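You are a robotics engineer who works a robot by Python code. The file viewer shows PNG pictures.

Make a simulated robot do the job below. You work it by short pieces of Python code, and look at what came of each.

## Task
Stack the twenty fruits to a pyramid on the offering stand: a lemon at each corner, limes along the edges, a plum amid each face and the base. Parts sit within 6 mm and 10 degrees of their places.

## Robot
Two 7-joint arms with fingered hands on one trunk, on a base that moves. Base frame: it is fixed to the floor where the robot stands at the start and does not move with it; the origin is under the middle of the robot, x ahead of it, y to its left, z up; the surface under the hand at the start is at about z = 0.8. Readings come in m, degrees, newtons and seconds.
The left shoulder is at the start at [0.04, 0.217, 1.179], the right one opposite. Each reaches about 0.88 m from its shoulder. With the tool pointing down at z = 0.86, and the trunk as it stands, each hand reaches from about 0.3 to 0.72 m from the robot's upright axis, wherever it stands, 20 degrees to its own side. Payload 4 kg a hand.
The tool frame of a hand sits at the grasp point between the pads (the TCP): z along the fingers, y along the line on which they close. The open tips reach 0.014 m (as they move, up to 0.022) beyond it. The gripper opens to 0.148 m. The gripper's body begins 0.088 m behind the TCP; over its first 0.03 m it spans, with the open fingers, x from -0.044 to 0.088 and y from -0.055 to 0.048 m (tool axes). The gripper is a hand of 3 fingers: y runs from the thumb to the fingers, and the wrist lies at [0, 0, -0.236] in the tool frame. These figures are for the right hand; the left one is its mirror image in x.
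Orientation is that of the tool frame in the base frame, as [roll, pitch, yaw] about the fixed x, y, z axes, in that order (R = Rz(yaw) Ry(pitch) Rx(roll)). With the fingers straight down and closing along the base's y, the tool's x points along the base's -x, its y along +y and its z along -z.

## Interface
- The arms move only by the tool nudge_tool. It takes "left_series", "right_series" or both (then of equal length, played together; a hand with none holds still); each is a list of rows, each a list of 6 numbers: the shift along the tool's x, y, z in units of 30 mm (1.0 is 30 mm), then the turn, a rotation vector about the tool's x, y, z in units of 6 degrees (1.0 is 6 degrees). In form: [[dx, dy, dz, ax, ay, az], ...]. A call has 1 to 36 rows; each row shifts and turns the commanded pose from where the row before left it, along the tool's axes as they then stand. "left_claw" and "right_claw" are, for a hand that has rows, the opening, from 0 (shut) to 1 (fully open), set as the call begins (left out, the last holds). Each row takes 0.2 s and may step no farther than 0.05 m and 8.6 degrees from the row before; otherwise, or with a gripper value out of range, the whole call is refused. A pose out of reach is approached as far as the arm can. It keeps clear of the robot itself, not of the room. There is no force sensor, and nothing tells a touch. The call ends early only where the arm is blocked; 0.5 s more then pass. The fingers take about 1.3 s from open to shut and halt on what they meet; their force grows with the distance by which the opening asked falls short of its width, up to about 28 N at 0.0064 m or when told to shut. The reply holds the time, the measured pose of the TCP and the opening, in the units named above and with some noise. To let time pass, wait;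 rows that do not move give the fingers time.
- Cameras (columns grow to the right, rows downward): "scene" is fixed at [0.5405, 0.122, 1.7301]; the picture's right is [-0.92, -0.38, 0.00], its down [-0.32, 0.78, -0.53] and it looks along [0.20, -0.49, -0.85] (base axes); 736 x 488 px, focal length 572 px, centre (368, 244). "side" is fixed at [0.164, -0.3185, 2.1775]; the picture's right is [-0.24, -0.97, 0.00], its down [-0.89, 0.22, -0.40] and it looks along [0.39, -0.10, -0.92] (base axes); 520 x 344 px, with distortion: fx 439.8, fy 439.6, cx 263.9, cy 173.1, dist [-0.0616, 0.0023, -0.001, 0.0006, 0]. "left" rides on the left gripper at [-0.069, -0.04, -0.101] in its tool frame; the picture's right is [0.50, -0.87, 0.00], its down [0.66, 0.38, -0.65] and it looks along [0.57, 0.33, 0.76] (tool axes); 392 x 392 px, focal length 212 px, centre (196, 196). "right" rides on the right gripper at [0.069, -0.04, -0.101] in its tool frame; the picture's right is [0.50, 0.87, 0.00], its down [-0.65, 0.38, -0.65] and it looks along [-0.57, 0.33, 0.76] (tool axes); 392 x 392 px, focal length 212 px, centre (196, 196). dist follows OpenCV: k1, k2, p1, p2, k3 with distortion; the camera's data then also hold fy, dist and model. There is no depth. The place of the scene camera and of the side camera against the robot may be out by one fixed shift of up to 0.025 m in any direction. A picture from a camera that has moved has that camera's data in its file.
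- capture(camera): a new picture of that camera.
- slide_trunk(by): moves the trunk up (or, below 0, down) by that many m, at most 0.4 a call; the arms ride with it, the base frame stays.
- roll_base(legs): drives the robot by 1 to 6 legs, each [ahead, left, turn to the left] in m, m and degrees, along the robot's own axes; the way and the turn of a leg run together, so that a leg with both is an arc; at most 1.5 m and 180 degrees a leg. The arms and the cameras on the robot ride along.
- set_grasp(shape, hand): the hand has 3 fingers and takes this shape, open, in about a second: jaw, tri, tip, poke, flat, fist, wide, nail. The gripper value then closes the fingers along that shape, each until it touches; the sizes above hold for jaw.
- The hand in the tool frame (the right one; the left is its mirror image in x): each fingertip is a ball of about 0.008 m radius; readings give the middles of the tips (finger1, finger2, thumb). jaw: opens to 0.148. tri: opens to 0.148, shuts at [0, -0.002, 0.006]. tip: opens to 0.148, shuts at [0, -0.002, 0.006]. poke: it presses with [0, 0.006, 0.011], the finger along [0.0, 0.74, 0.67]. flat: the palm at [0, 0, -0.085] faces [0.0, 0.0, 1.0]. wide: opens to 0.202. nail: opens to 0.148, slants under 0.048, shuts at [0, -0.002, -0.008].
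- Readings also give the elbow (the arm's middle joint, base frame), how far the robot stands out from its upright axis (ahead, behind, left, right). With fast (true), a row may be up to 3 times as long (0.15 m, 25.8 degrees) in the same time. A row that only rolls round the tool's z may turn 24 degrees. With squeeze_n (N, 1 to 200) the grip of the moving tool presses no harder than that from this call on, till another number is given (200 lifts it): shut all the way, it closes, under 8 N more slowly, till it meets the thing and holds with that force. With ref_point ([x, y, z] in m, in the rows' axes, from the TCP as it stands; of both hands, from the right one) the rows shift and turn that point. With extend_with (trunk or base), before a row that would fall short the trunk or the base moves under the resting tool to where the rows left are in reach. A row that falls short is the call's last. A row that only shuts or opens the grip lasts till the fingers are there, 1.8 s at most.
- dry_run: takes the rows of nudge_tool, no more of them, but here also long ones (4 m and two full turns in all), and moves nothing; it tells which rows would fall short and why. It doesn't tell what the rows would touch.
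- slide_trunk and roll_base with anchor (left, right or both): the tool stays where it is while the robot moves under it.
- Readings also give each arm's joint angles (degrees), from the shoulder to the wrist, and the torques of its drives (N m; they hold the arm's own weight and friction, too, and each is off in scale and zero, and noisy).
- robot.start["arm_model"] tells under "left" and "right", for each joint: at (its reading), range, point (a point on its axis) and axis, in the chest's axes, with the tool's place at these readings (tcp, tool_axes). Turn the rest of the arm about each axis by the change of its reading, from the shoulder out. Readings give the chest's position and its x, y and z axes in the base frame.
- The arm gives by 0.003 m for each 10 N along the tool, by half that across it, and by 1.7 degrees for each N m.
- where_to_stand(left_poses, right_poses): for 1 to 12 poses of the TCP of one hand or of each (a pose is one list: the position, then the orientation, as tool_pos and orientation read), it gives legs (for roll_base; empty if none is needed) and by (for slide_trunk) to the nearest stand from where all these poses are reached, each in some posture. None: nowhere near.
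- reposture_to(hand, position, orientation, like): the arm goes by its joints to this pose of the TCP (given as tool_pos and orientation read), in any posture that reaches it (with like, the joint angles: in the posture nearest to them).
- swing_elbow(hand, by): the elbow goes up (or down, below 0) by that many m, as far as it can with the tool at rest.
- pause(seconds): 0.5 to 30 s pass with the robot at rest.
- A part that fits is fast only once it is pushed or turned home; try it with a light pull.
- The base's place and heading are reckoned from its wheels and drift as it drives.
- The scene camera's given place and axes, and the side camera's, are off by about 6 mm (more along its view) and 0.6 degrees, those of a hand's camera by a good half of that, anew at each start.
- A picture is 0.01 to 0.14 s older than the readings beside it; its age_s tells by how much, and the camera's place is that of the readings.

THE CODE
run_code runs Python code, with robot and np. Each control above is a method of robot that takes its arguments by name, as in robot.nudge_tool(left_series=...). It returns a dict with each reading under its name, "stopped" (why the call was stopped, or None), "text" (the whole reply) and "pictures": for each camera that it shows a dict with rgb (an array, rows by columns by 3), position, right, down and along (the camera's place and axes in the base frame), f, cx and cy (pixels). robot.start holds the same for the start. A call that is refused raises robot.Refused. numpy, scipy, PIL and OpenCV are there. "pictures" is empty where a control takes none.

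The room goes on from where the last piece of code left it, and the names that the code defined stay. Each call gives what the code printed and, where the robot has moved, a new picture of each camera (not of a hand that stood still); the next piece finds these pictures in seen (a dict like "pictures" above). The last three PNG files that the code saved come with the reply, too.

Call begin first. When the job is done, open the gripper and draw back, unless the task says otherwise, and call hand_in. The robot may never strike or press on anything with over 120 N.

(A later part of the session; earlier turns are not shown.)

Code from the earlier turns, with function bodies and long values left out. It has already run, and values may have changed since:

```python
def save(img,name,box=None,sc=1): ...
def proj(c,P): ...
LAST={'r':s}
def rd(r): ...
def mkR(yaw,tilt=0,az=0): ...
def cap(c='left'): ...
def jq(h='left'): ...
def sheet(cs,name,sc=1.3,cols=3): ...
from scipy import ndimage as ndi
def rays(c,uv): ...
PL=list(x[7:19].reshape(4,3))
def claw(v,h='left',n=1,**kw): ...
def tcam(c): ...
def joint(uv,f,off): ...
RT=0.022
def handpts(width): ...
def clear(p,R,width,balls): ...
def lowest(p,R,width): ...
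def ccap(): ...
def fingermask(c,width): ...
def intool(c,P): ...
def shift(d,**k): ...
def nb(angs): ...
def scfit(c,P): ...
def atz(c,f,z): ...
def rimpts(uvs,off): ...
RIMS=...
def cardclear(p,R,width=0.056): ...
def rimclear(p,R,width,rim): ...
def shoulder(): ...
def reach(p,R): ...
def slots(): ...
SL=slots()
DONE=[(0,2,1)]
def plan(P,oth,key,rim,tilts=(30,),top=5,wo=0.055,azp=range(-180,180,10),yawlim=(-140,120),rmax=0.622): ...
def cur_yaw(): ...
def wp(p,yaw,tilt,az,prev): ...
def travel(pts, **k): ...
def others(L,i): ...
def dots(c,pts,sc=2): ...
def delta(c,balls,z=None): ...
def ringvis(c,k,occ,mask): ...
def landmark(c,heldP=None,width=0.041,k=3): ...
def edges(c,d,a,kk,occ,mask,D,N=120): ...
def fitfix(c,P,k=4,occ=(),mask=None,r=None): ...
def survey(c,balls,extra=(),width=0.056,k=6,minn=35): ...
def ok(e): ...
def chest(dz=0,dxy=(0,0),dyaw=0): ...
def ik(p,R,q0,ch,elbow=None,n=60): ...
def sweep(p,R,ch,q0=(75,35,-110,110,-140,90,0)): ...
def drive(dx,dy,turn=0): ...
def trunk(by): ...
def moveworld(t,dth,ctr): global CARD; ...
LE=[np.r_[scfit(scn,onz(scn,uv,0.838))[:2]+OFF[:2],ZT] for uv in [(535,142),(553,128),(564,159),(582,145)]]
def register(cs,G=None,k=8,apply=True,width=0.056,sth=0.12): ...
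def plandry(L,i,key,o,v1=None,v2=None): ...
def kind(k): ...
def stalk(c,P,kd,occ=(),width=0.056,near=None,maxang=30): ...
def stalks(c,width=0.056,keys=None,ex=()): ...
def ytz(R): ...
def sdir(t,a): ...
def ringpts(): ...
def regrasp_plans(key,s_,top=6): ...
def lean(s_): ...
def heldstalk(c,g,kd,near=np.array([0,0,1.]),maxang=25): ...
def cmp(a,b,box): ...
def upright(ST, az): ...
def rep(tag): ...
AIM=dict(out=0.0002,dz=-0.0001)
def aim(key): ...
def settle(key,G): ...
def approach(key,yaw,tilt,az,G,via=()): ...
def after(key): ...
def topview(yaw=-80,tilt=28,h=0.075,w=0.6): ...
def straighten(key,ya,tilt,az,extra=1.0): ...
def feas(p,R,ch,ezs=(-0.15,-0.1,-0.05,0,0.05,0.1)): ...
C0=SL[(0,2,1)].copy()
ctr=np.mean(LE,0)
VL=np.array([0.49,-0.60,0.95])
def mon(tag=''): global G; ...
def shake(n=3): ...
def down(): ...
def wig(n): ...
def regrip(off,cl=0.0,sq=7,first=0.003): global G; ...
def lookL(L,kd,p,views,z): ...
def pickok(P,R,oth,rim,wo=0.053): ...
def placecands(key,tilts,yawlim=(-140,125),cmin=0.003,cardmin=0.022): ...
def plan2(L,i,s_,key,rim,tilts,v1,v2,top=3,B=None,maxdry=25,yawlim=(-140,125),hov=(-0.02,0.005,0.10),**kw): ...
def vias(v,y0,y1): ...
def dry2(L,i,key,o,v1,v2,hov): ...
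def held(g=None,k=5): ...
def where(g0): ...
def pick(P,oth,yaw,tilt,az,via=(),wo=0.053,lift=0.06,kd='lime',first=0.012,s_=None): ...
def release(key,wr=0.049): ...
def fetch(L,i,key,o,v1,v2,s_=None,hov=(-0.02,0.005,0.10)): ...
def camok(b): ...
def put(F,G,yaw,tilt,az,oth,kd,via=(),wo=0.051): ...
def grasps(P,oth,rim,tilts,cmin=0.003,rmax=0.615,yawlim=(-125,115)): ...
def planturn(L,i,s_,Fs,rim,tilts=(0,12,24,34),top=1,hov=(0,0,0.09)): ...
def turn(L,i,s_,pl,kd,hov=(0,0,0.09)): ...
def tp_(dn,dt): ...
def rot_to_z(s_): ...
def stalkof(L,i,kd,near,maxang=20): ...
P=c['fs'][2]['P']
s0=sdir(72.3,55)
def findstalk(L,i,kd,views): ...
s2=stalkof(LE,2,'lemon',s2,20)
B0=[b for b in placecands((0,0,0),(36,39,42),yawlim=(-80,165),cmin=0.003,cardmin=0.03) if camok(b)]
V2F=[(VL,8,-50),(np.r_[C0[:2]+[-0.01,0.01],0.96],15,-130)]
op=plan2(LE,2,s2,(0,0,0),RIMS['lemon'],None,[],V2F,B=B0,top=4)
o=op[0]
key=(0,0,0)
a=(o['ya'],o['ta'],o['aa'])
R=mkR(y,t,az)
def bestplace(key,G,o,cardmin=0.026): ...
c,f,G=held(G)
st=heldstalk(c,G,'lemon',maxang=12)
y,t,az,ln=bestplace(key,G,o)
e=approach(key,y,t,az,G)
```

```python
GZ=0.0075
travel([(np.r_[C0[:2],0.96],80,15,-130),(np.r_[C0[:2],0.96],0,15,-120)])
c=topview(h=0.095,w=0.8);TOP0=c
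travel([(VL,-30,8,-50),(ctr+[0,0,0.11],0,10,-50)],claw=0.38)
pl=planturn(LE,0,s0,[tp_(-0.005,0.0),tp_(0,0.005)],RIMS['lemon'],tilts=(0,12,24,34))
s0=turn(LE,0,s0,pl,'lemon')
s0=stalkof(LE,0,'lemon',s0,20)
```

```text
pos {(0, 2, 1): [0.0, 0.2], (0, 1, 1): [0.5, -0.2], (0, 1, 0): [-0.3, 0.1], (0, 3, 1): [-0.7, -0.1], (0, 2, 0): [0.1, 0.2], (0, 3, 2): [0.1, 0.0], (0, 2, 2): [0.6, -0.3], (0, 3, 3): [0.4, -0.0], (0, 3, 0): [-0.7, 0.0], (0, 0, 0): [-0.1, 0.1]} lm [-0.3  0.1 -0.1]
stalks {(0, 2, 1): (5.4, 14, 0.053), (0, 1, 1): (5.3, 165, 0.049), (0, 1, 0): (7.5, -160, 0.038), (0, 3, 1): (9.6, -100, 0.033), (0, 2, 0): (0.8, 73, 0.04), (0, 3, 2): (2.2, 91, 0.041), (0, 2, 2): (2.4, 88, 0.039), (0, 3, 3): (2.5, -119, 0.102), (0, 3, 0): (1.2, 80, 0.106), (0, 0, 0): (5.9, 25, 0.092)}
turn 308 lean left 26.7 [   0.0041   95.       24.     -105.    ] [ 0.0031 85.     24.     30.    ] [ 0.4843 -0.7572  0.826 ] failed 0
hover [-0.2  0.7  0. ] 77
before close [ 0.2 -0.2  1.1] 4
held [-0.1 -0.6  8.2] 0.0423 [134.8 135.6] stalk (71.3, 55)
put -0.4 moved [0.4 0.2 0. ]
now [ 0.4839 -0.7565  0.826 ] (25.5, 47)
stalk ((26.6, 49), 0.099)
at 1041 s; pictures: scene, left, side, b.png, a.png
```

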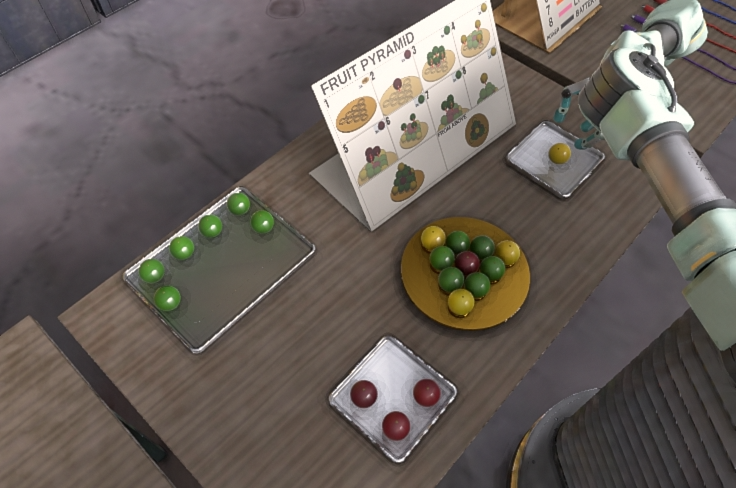

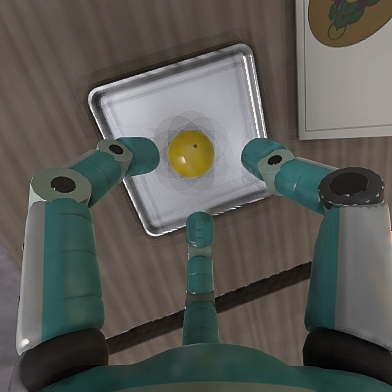

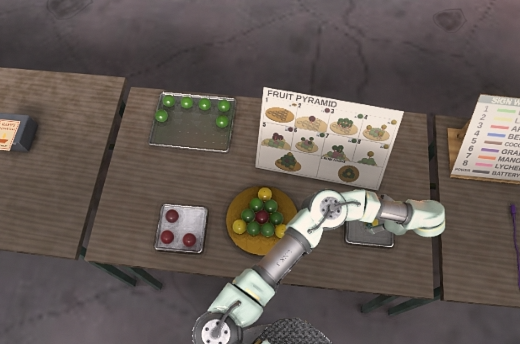

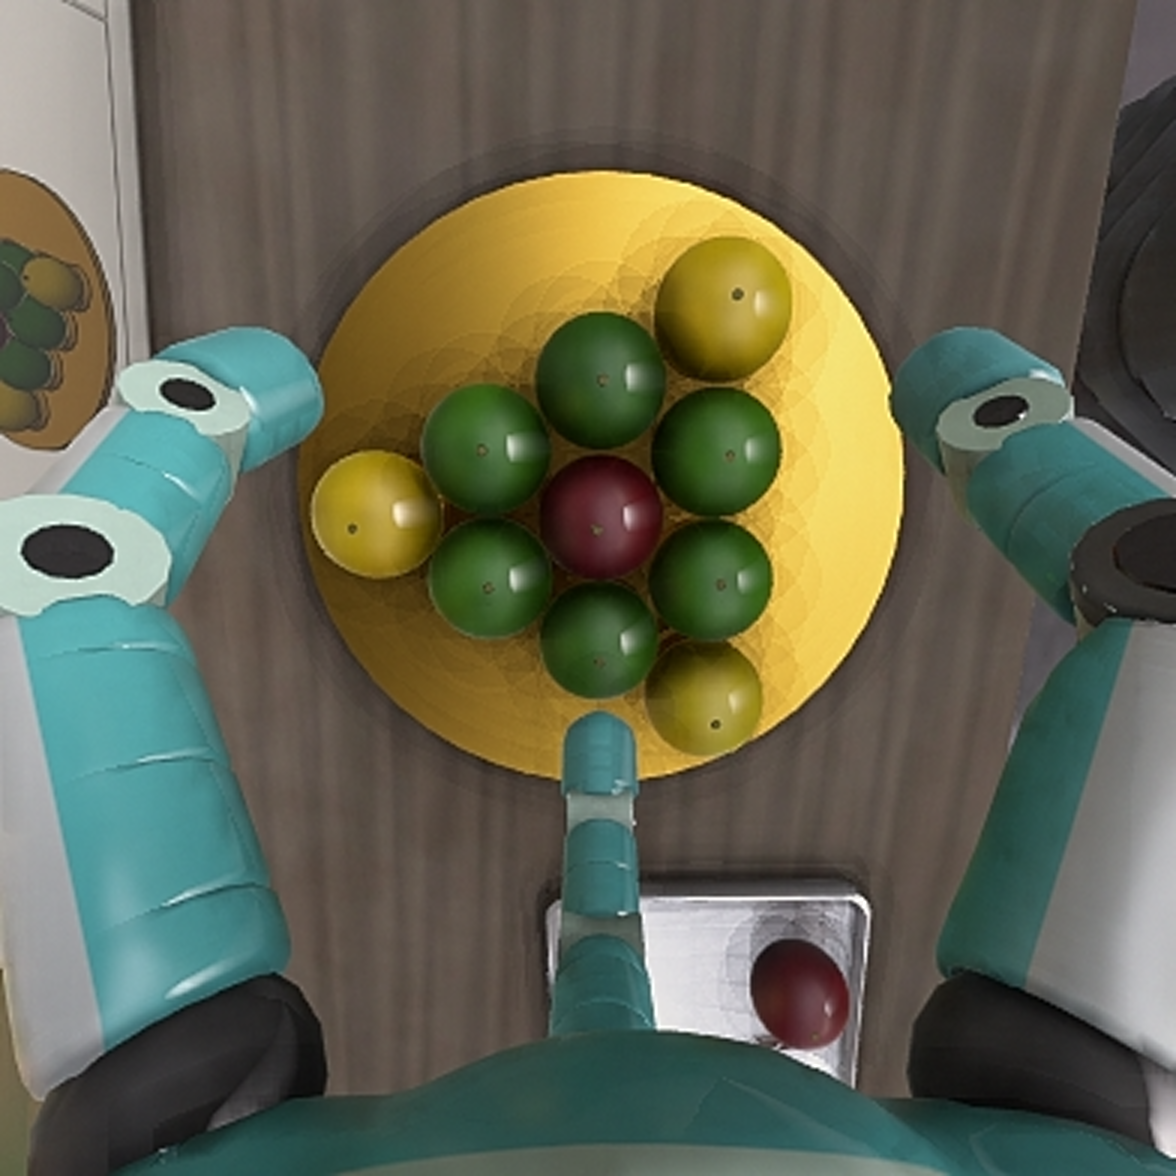

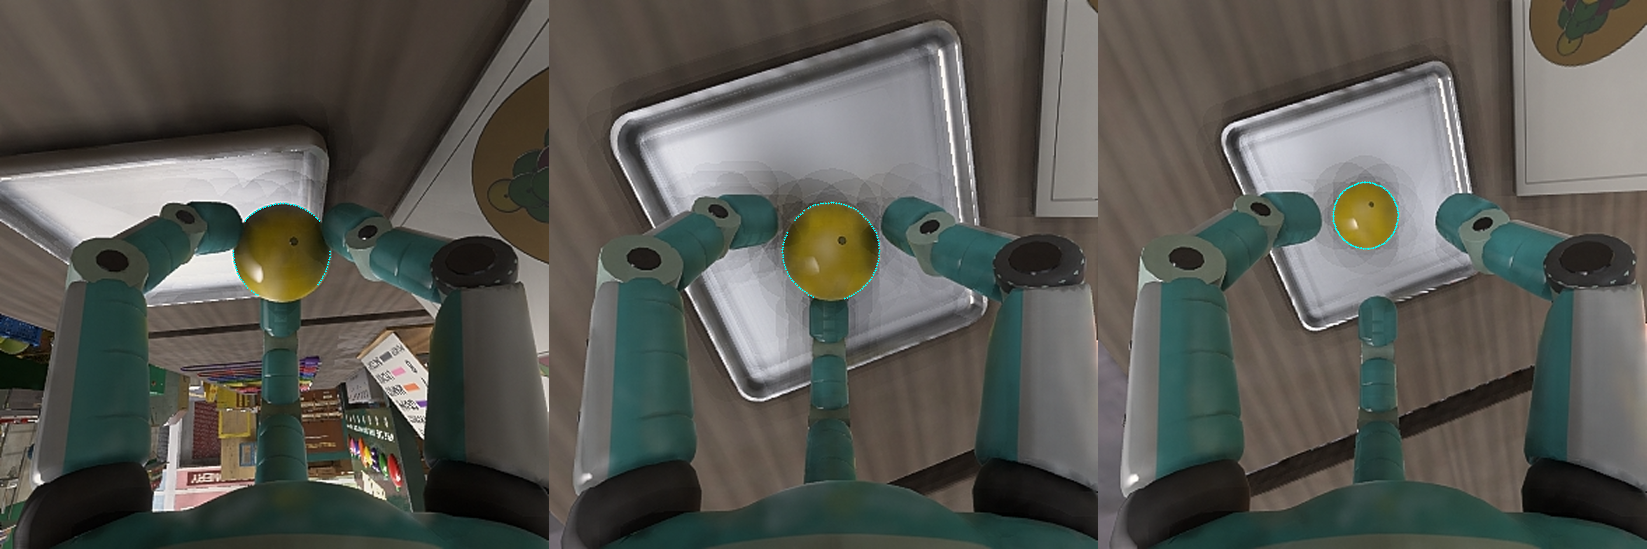

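```python
PC=np.mean([P for P in PL if P is not None],0)
travel([(VL+[0,0,0.02],40,5,-50),(np.r_[C0[:2],0.98],0,0,0)])
SPL=lookL(PL,'plum',PC+[0.01,-0.01,0.085],[(-40,10,-110),(40,0,0)],0.8263)
c=ccap();sheet([dots(c,RIMS['plum'],2)],'b.png',1,1)
print({k:(kind(k),np.round(SL[k],4).tolist()) for k in SL if k[0]>0})
```

```text
0 [ 0.657  -0.1423  0.8263] [((0.6, 6), 0.044), ((0.1, -127), 0.049)]
2 [ 0.5922 -0.1163  0.8263] [((0.7, 154), 0.033), ((0.3, 147), 0.038)]
3 [ 0.5667 -0.183   0.8263] [((0.4, 146), 0.036), ((0.8, 145), 0.029)]
{(1, 0, 0): ('lime', [0.6267, -0.4401, 0.8819]), (1, 1, 0): ('plum', [0.5982, -0.4057, 0.8819]), (1, 1, 1): ('plum', [0.5827, -0.4476, 0.8819]), (1, 2, 0): ('lime', [0.5696, -0.3713, 0.8819]), (1, 2, 1): ('plum', [0.5541, -0.4132, 0.8819]), (1, 2, 2): ('lime', [0.5386, -0.4551, 0.8819]), (2, 0, 0): ('lime', [0.6025, -0.4311, 0.9175]), (2, 1, 0): ('lime', [0.574, -0.3968, 0.9175]), (2, 1, 1): ('lime', [0.5585, -0.4387, 0.9175]), (3, 0, 0): ('lemon', [0.5783, -0.4222, 0.9532])}
at 1053 s; pictures: scene, left, side, a.png, b.png
```

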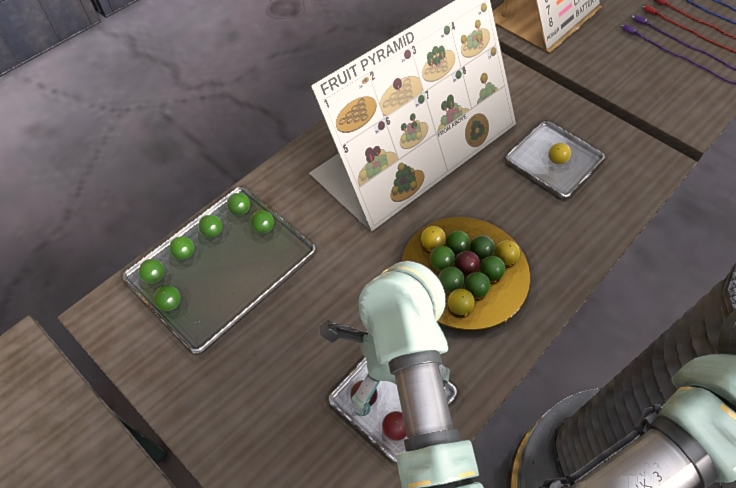

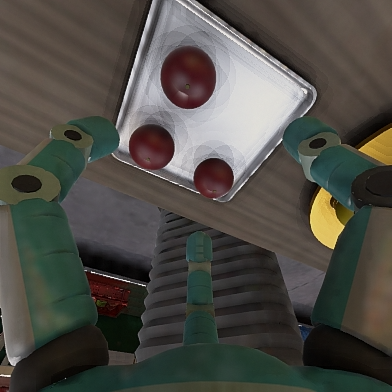

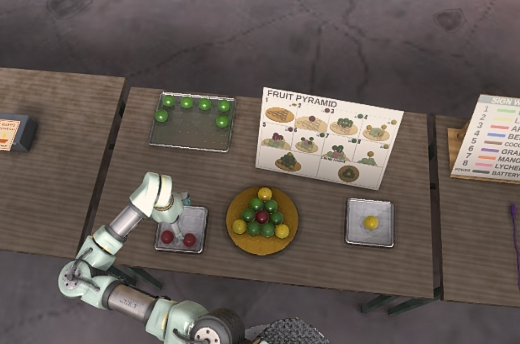

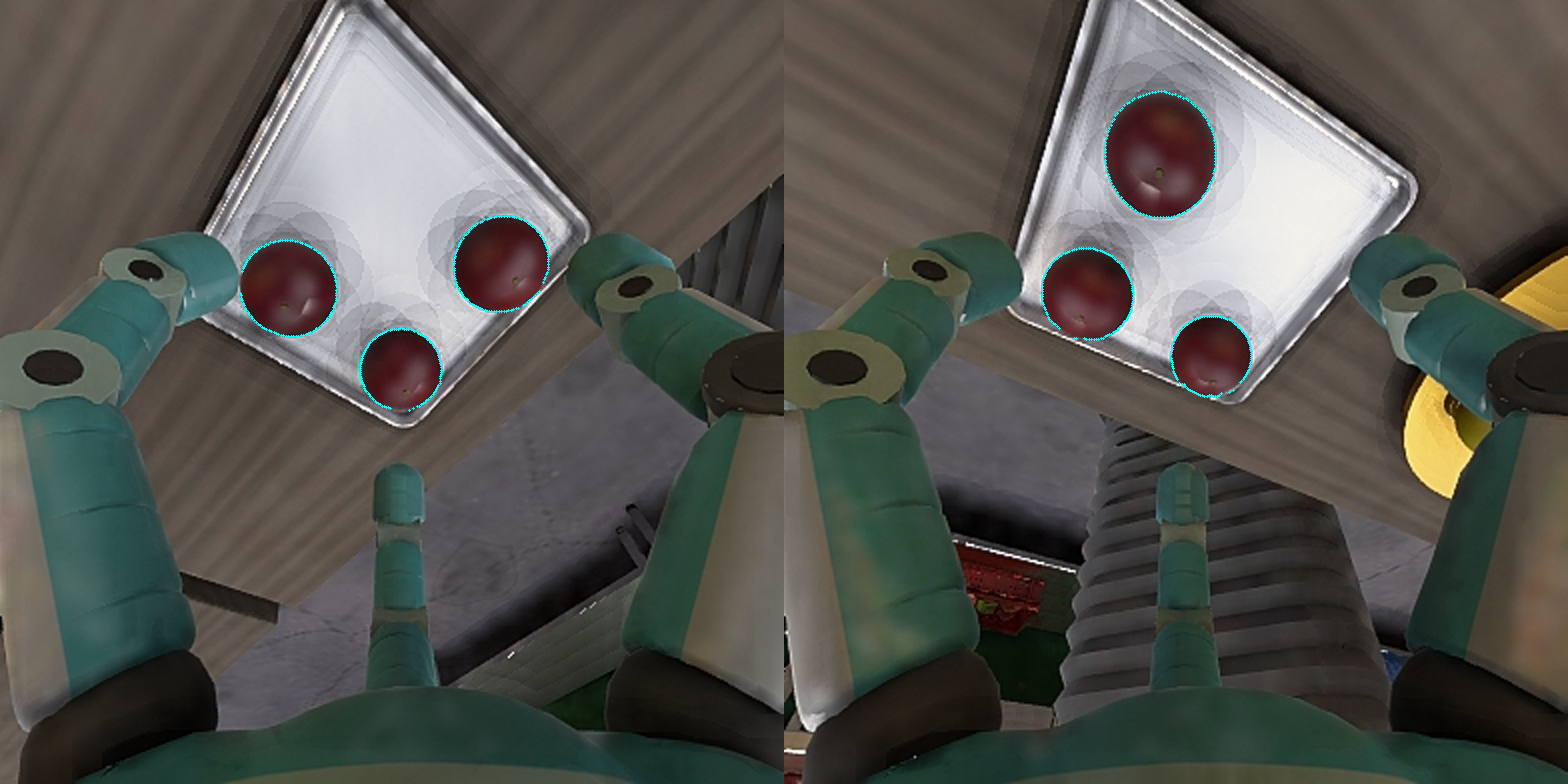

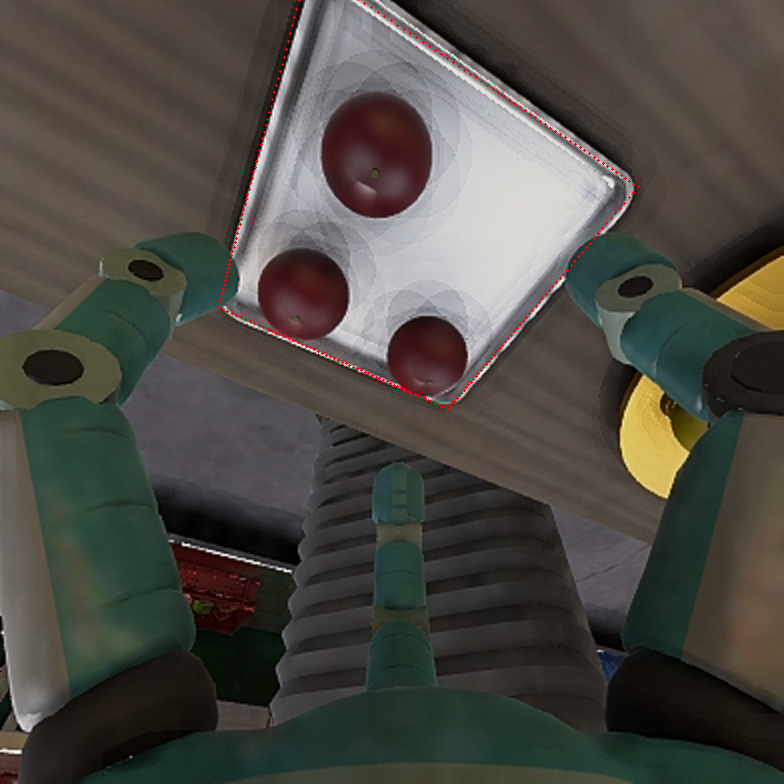

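```python
VP=np.array([0.60,-0.28,0.975]);UP=np.array([0,0,1.])
AIM.update(out=0.0002,dz=0.0)
key=(1,2,1)
op=plan2(PL,3,UP,key,RIMS['plum'],(0,),[],[(VP,0,0)],top=2,yawlim=(-90,90),hov=(0,0,0.09))
o=op[0]
G,e=fetch(PL,3,key,o,[],[(VP,0,0)],UP,hov=(0,0,0.09));print(jq())
```

```text
54 place 162 combos 0 failed 
   {'ya': -15.0, 'ta': 0.0, 'aa': 180.0, 'ca': 6.0, 'yb': -15, 'tilt': 0, 'ab': 0, 'cb': 10.0, 'card': 0.184}
   {'ya': -15.0, 'ta': 0.0, 'aa': 180.0, 'ca': 6.0, 'yb': -25, 'tilt': 0, 'ab': 0, 'cb': 10.0, 'card': 0.183}
hover [-0.2  0.6  0. ] 89
before close [ 0.4 -0.2  0.5] 0
held [0.1 0.3 8.4] 0.0403 [135.6 135.8] stalk (11.9, -136)
Traceback (most recent call last):
  File "code95", line 7, in <module>
    G,e=fetch(PL,3,key,o,[],[(VP,0,0)],UP,hov=(0,0,0.09));print(jq())
        ~~~~~^^^^^^^^^^^^^^^^^^^^^^^^^^^^^^^^^^^^^^^^^^^^
  File "code79", line 82, in fetch
    PICKLOG=LOG[-1].copy();y,t,az,ln=bestplace(key,G,o);print('place with',round(y,1),round(t,1),round(az,1),'lean',ln)
                                     ~~~~~~~~~^^^^^^^^^
  File "code92", line 14, in bestplace
    raise RuntimeError('no orientation')
RuntimeError: no orientation
at 1065 s; pictures: scene, left, side, a.png
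```

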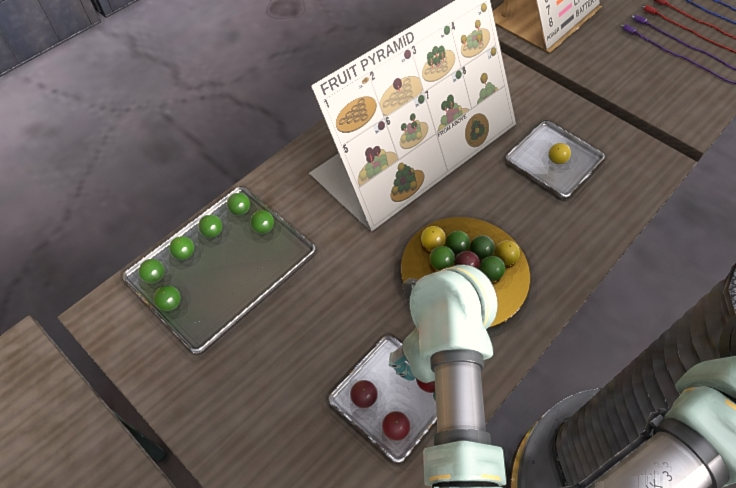

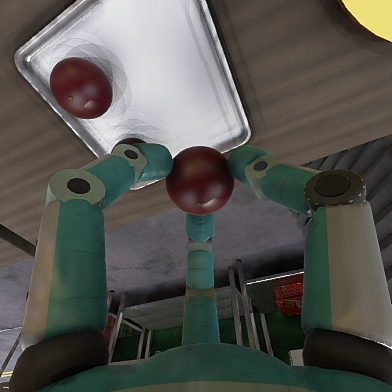

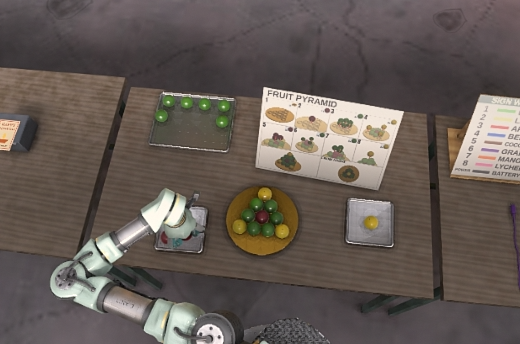

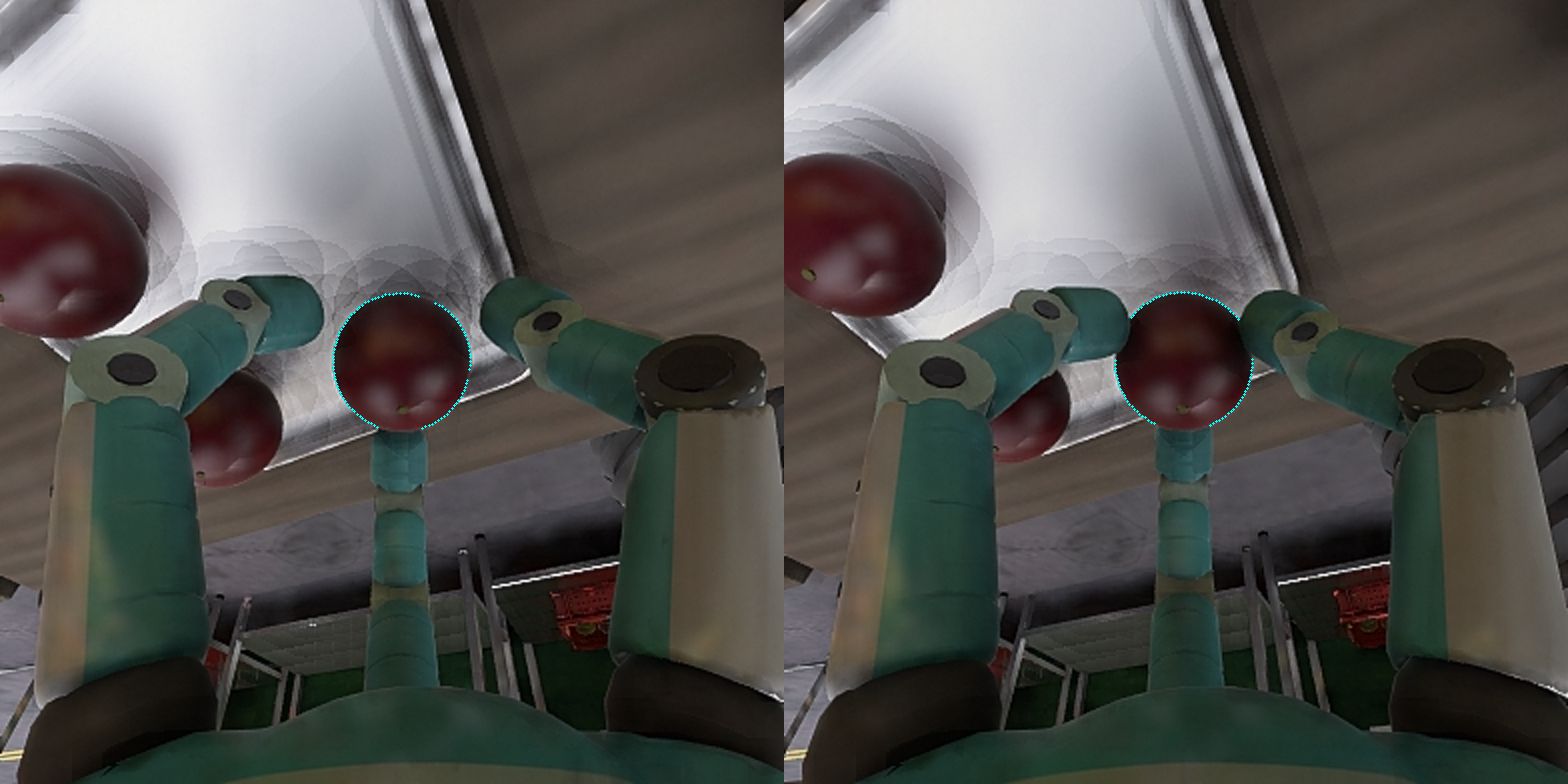

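```python
def stalk(c,P,kd,occ=(),width=0.056,near=None,maxang=30):
    im=c['rgb'].astype(float);v=P-c['position'];D=np.linalg.norm(v);rpx=212*RT/D
    if kd=='lime': ch=(im[...,0]-0.4*im[...,1]-0.8*im[...,2])/(im.sum(-1)+30)
    elif kd=='plum': ch=(im[...,1]-im[...,2]-0.1*im[...,0])/(im.sum(-1)+30)
    else: ch=-np.log(im[...,:2].sum(-1)+20)/3
    s_=max(0.9,rpx*0.045);dog=ndi.gaussian_filter(ch,s_)-ndi.gaussian_filter(ch,2.2*s_)
    u0=proj(c,P)[0];g=np.arange(-1.6*rpx,1.6*rpx,0.33);U,V=np.meshgrid(u0[0]+g,u0[1]+g);uv=np.c_[U.ravel(),V.ravel()]
    uv=uv[(uv.min(1)>2)&(uv.max(1)<389)];d=rays(c,uv);b=d@v;disc=RT**2-(D*D-b*b);k=disc>(0.36*RT)**2
    uv,d,t=uv[k],d[k],(b-np.sqrt(np.maximum(disc,0)))[k];N=(c['position']+d*t[:,None]-P)/RT
    k=fingermask(c,width)[uv[:,1].astype(int),uv[:,0].astype(int)]==0
    for Q in occ:
        w=Q-c['position'];bq=d@w;k&=~((w@w-bq*bq<(RT+0.001)**2)&(bq<t+RT))
    if near is not None: k&=N@near>np.cos(np.radians(maxang))
    if k.sum()==0: return None
    val=ndi.map_coordinates(dog,[uv[k,1]-.5,uv[k,0]-.5],order=3);j=np.argmax(val)
    if near is not None and N[k][j]@near<np.cos(np.radians(maxang-1.2)): return None
    return N[k][j],val[j],uv[k][j]
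def heldstalk(c,g,kd,near=np.array([0,0,1.]),maxang=25):
    r=stalk(c,c['tp']+c['tR']@g,kd,(),0.041,near,maxang)
    return None if r is None or r[1]<0.012 else (c['tR'].T@r[0],r[1])
print(stalks(TOP0,0.118))
c,f,G=held();st=heldstalk(c,G,'plum');print(st and (lean(c['tR']@st[0]),st[1]))
e=approach(key,-15,0,0,G,via=[(VP,-15,0,0)])
```

```text
{(0, 2, 1): (5.4, 14, 0.044), (0, 1, 1): (5.3, 165, 0.036), (0, 1, 0): (6.9, -156, 0.032), (0, 3, 1): (8.8, -99, 0.036), (0, 2, 0): (0.8, 73, 0.032), (0, 3, 2): (1.5, 100, 0.038), (0, 2, 2): (2.4, 88, 0.036), (0, 3, 3): (2.5, -119, 0.102), (0, 3, 0): (1.2, 80, 0.106), (0, 0, 0): (5.9, 25, 0.092)}
((3.8, -15), np.float64(0.0445136050668473))
clearance 11.4 card 0.184
high [-0.2  0.2  8.5] [135.1 136.1] lm [-0.7  0.1  0.9] 5
near [ 0.4 -0.5  1.6] lm [-0.2  0.4 -0.3] 5
 at [-1.   0.2  1. ] lm [-0.9 -0.   0.5] 5 g [-0.4  0.2  8.2] stalk (3.2, -44)
 at [-0.4  0.   0.3] lm [ 0.6 -1.   0.1] 5 g [-0.4  0.2  8.2] stalk (3.8, -12)
at 1073 s; pictures: scene, left, side, a.png
```

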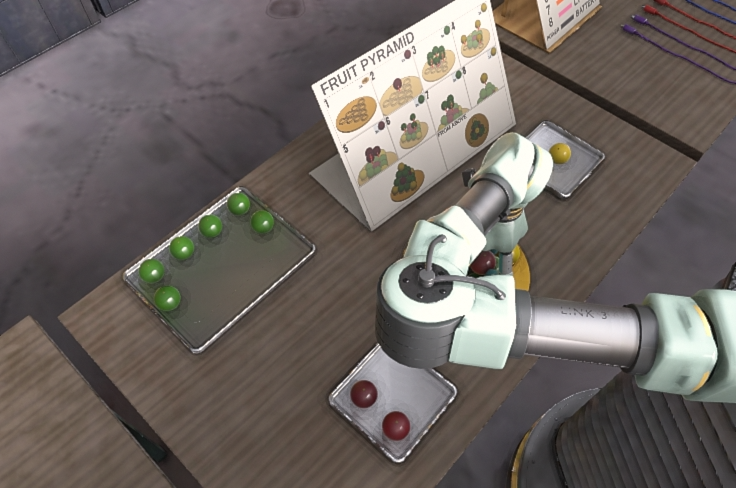

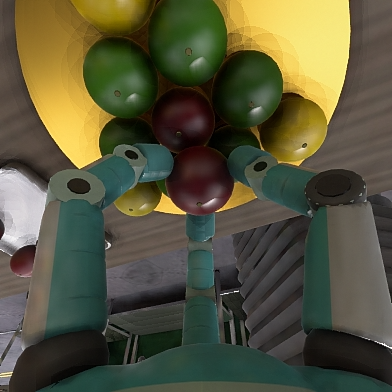

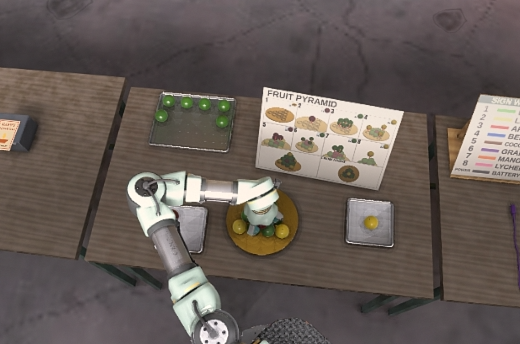

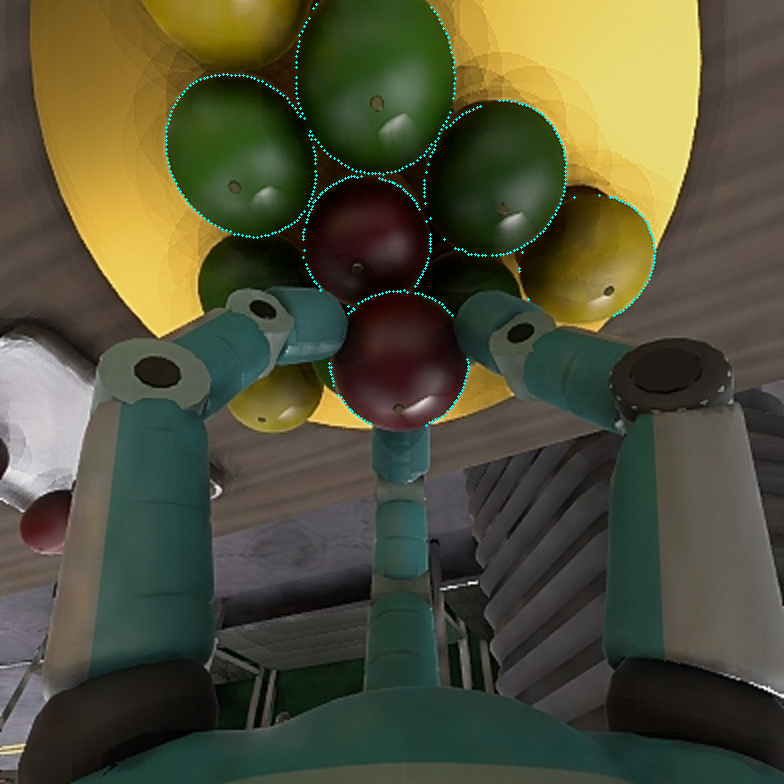

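```python
import inspect
release((1,2,1))
print(DONE)
```

```text
released 0.0516 [ 0.3 -0.6  0. ] [ 0.6 -0.9  0.6]
after {(0, 2, 1): [-0.2, 0.8], (0, 1, 1): [-0.1, 0.0], (0, 1, 0): [-0.1, 0.1], (0, 3, 1): [-0.7, -0.3], (0, 2, 0): [0.1, 0.2], (0, 3, 2): [-0.6, -0.1], (0, 2, 2): [0.4, -0.2], (0, 3, 3): [0.3, 0.1], (1, 2, 1): [0.0, -0.4]}
[(0, 2, 1), (0, 1, 1), (0, 1, 0), (0, 3, 1), (0, 2, 0), (0, 3, 2), (0, 2, 2), (0, 3, 3), (0, 3, 0), (0, 0, 0), (1, 2, 1)]
at 1078 s; pictures: scene, left, side, a.png
```

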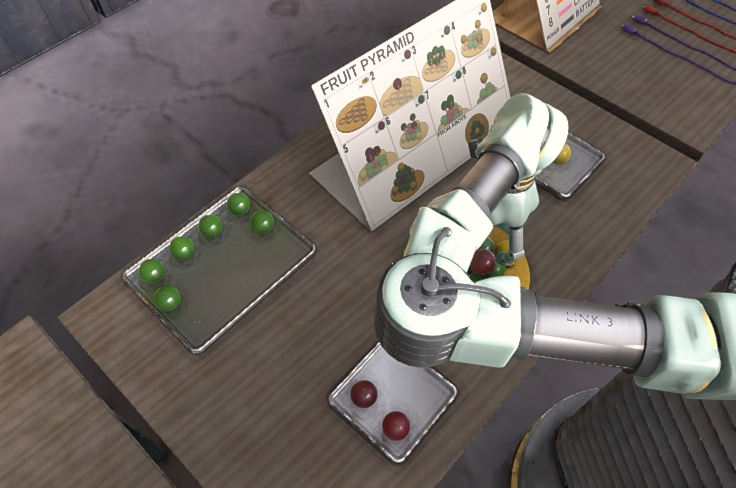

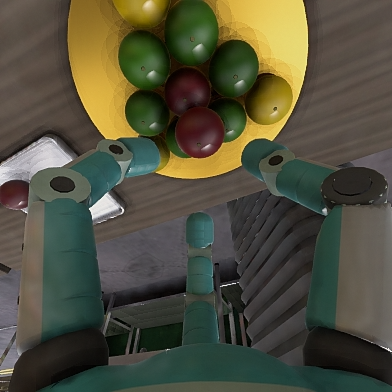

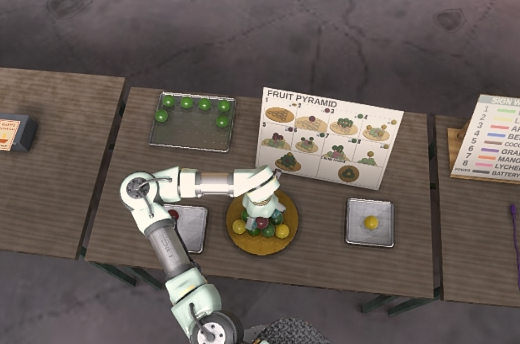

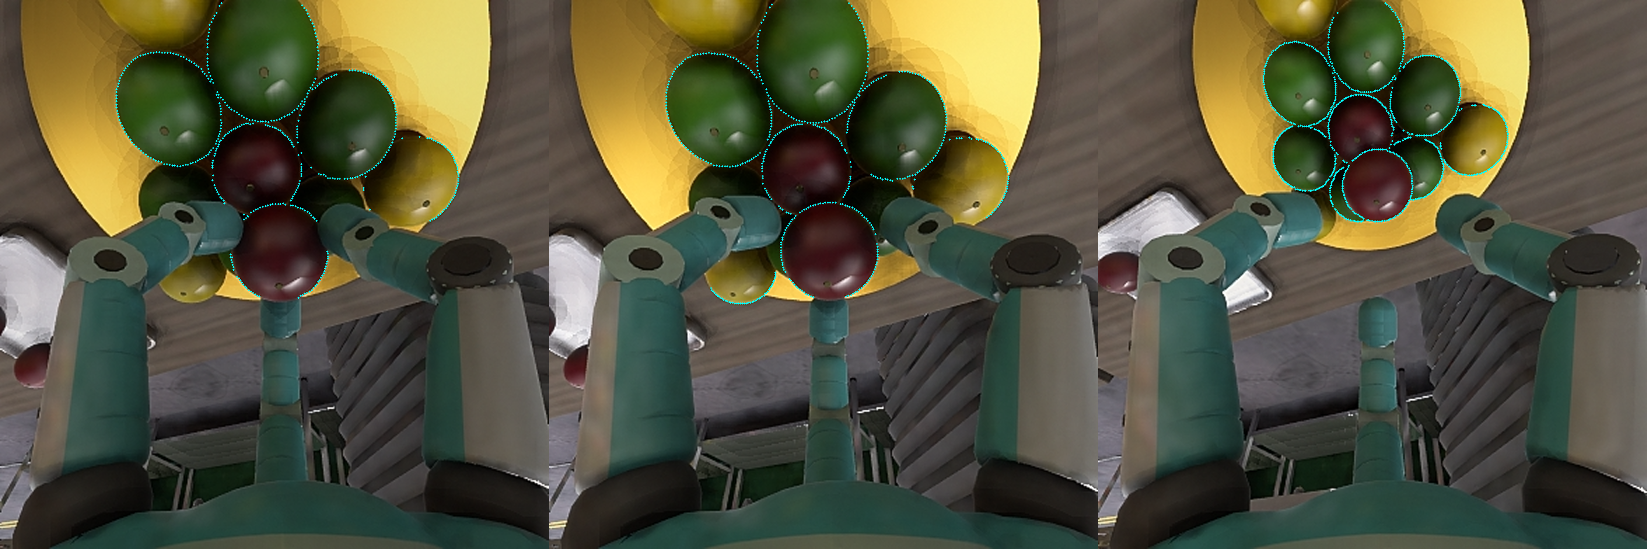

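```python
def obsray(c,key,w):
    keep=DONE[:];DONE[:]=[k for k in keep if k!=key]
    dl,fs,n=landmark(c,SL[key],w,k=4);DONE[:]=keep
    f=survey(c,[SL[key]],[SL[k] for k in DONE if k!=key],w,k=5)[0]
    if f is None: return None
    print(' ray n',f['n'],'size-based',np.round((f['Ps']+dl-SL[key])*1000,1),'lm',np.round(dl*1000,1),n)
    return c['position']+dl,f['d']
def tri(rays):
    A=np.zeros((3,3));b=np.zeros(3)
    for o,d in rays:
        M=np.eye(3)-np.outer(d,d);A+=M;b+=M@o
    P=np.linalg.solve(A,b);return P,[round(float(np.linalg.norm((np.eye(3)-np.outer(d,d))@(P-o)))*1000,2) for o,d in rays]
key=(1,2,1);rays=[obsray(ccap(),key,0.055)]
c=topview(h=0.08,w=0.8);rays.append(obsray(c,key,0.118))
travel([(SL[key]+[0.0,0,0.075],40,0,0)]);rd(robot.pause(seconds=0.5));c=ccap();rays.append(obsray(c,key,0.118))
P,res=tri([r for r in rays if r]);print(np.round((P-SL[key])*1000,1),res)
```

```text
ray n 87 size-based [ 0.6 -0.9  1.5] lm [ 0.5 -0.3 -0.2] 8
pos {(0, 2, 1): [0.0, 0.7], (0, 1, 1): [-0.1, 0.2], (0, 1, 0): [0.4, 0.0], (0, 3, 1): [-0.5, -0.3], (0, 2, 0): [0.1, 0.4], (0, 3, 2): [-0.3, -0.1], (0, 2, 2): [0.6, 0.0], (0, 3, 3): [0.6, 0.4], (0, 3, 0): [-0.6, -0.4], (0, 0, 0): [-0.3, 0.4], (1, 2, 1): [0.1, -0.4]} lm [-0.6 -1.9  0.4]
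Traceback (most recent call last):
  File "code100", line 14, in <module>
    c=topview(h=0.08,w=0.8);rays.append(obsray(c,key,0.118))
  File "code61", line 7, in topview
    print('stalks',stalks(c,wd));show(draw(c,sc=3),'b.png');return c
                   ~~~~~~^^^^^^
  File "code50", line 25, in stalks
    r=stalk(c,f['P'],kind(k),[SL[q]-dl for q in DONE if q!=k]+list(ex),width,np.array([0,0,1.]))
  File "code96", line 9, in stalk
    uv=uv[(uv.min(1)>2)&(uv.max(1)<389)];d=rays(c,uv);b=d@v;disc=RT**2-(D*D-b*b);k=disc>(0.36*RT)**2
                                           ~~~~^^^^^^
TypeError: 'list' object is not callable
at 1082 s; pictures: scene, left, side
```

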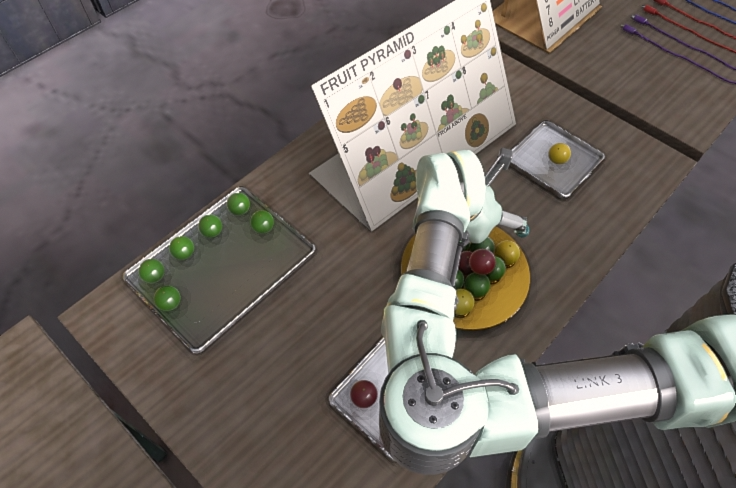

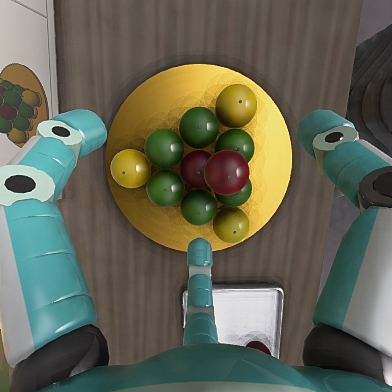

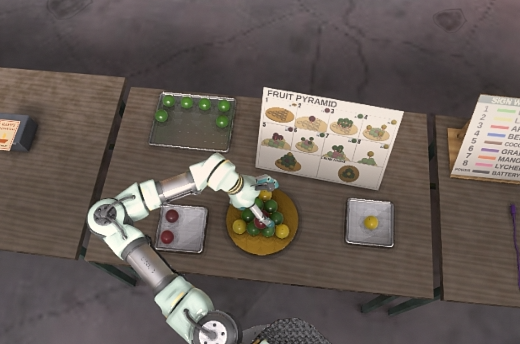

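```python
import linecache,re
RY=rays
SRC={k:''.join(v[2]) for k,v in linecache.cache.items() if k.startswith('code') and len(v)>2}
triray=tri
exec(re.search(r'^def rays\(.*\n(?:    .*\n)*',SRC['code10'],re.M).group(0))
exec(re.search(r'^def tri\(.*\n(?:    .*\n)*',SRC['code2'],re.M).group(0))
c=ccap();RY.append(obsray(c,key,0.118));print(stalks(c,0.118))
travel([(SL[key]+[0.0,0,0.075],40,0,0)]);rd(robot.pause(seconds=0.5));c=ccap();RY.append(obsray(c,key,0.118))
P,res=triray([r for r in RY if r]);print(np.round((P-SL[key])*1000,1),res)
B=placecands((1,1,1),[0,10,20]);print([b for b in B[:40]])
```

```text
ray n 79 size-based [ 0.2 -0.7  1.5] lm [-0.6 -2.   0.4] 10
{(0, 2, 1): (4.8, 8, 0.04), (0, 1, 1): (4.6, 168, 0.036), (0, 1, 0): (9.1, -165, 0.031), (0, 2, 0): (1.3, 92, 0.031), (0, 3, 2): (3.0, -158, 0.015), (0, 2, 2): (2.7, 92, 0.031), (0, 3, 3): (2.8, -125, 0.114), (0, 3, 0): (2.7, 125, 0.092), (0, 0, 0): (6.3, 34, 0.084), (1, 2, 1): (2.4, 24, 0.046)}
 ray n 83 size-based [ 1.  -0.3  1.5] lm [ 0.3 -0.5  0.7] 8
[ 0.  -0.4 -0.3] [0.1, 0.01, 0.1]
[[np.float64(0.007745414049537349), -80, 0, 0, np.float64(0.14443821844751428)], [np.float64(0.007744666015575042), 40, 0, 0, np.float64(0.1444376306735113)], [np.float64(0.008268154990931077), 40, 10, 70, np.float64(0.1421666990693325)], [np.float64(0.008268064982608441), -80, 10, 70, np.float64(0.1421673613058758)], [np.float64(0.008114426214870185), 40, 10, 75, np.float64(0.14170601340256922)], [np.float64(0.008114300149134009), -80, 10, 75, np.float64(0.14170667916055119)], [np.float64(0.008033723387941404), -80, 10, -170, np.float64(0.13916784506360663)], [np.float64(0.008032986373801999), 40, 10, -170, np.float64(0.13897453870961043)], [np.float64(0.007972860391623263), -80, 10, -165, np.float64(0.13973167668998204)], [np.float64(0.007972121113778294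), 40, 10, -165, np.float64(0.13973095849118708)], [np.float64(0.007929495392964055), 40, 10, 65, np.float64(0.14265216565136546)], [np.float64(0.0079294003437816), -80, 10, 65, np.float64(0.1426528236606547)], [np.float64(0.007929400343781593), 40, 10, -175, np.float64(0.13815819055046213)], [np.float64(0.007929156438981459), -80, 10, -175, np.float64(0.1386586578512475)], [np.float64(0.007780060779906076), -80, 10, -160, np.float64(0.14034723459853224)], [np.float64(0.0077800269607056355), 40, 10, 80, np.float64(0.14127269165932282)], [np.float64(0.007779903165419447), -80, 10, 80, np.float64(0.1412733602411571)], [np.float64(0.007779903165419426), 40, 10, -160, np.float64(0.14034652291131444)], [np.float64(0.00761123257795367), 40, 10, 60, np.float64(0.14315944863691774)], [np.float64(0.007611133210350795), -80, 10, 60, np.float64(0.14316010171389265)], [np.float64(0.007611133210350788), 40, 10, -180, np.float64(0.13749729216106604)], [np.float64(0.0076108971185223605), -80, 10, -180, np.float64(0.1382065091941986)], [np.float64(0.007469483998578455), -80, 10, -155, np.float64(0.14101105479300652)], [np.float64(0.007469439818771607), 40, 10, 85, np.float64(0.14069330077445788)], [np.float64(0.007469317521473631), -80, 10, 85, np.float64(0.14069414799894162)], [np.float64(0.00746931752147359), 40, 10, -155, np.float64(0.14101035006231027)], [np.float64(0.007315734103771631), 40, 10, 55, np.float64(0.1436852044897573)], [np.float64(0.007315631187196022), 40, 10, 175, np.float64(0.13691094964400513)], [np.float64(0.007315631187196008), -80, 10, 55, np.float64(0.14368585194002503)], [np.float64(0.007315402986970549), -80, 10, 175, np.float64(0.13781330005415252)], [np.float64(0.007281357726753802), -80, 10, -65, np.float64(0.14957900522267206)], [np.float64(0.007280609921428854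), 40, 10, -65, np.float64(0.1495785686272783)], [np.float64(0.007239203003148103), -80, 10, -60, np.float64(0.1496992418072074)], [np.float64(0.007238455338702345), 40, 10, -60, np.float64(0.14969880419863502)], [np.float64(0.007197331093018188), -80, 10, -55, np.float64(0.14978780438094583)], [np.float64(0.007196583443977316), 40, 10, -55, np.float64(0.14978736498534168)], [np.float64(0.007185208941253497), -80, 10, -150, np.float64(0.14171911615497304)], [np.float64(0.007185154609741055), 40, 10, 90, np.float64(0.1400499031820388)], [np.float64(0.0071850330198725415), -80, 10, 90, np.float64(0.14005075337485737)], [np.float64(0.007185033019872479), 40, 10, -150, np.float64(0.14171841878625735)]]
at 1087 s; pictures: scene, left, side
```

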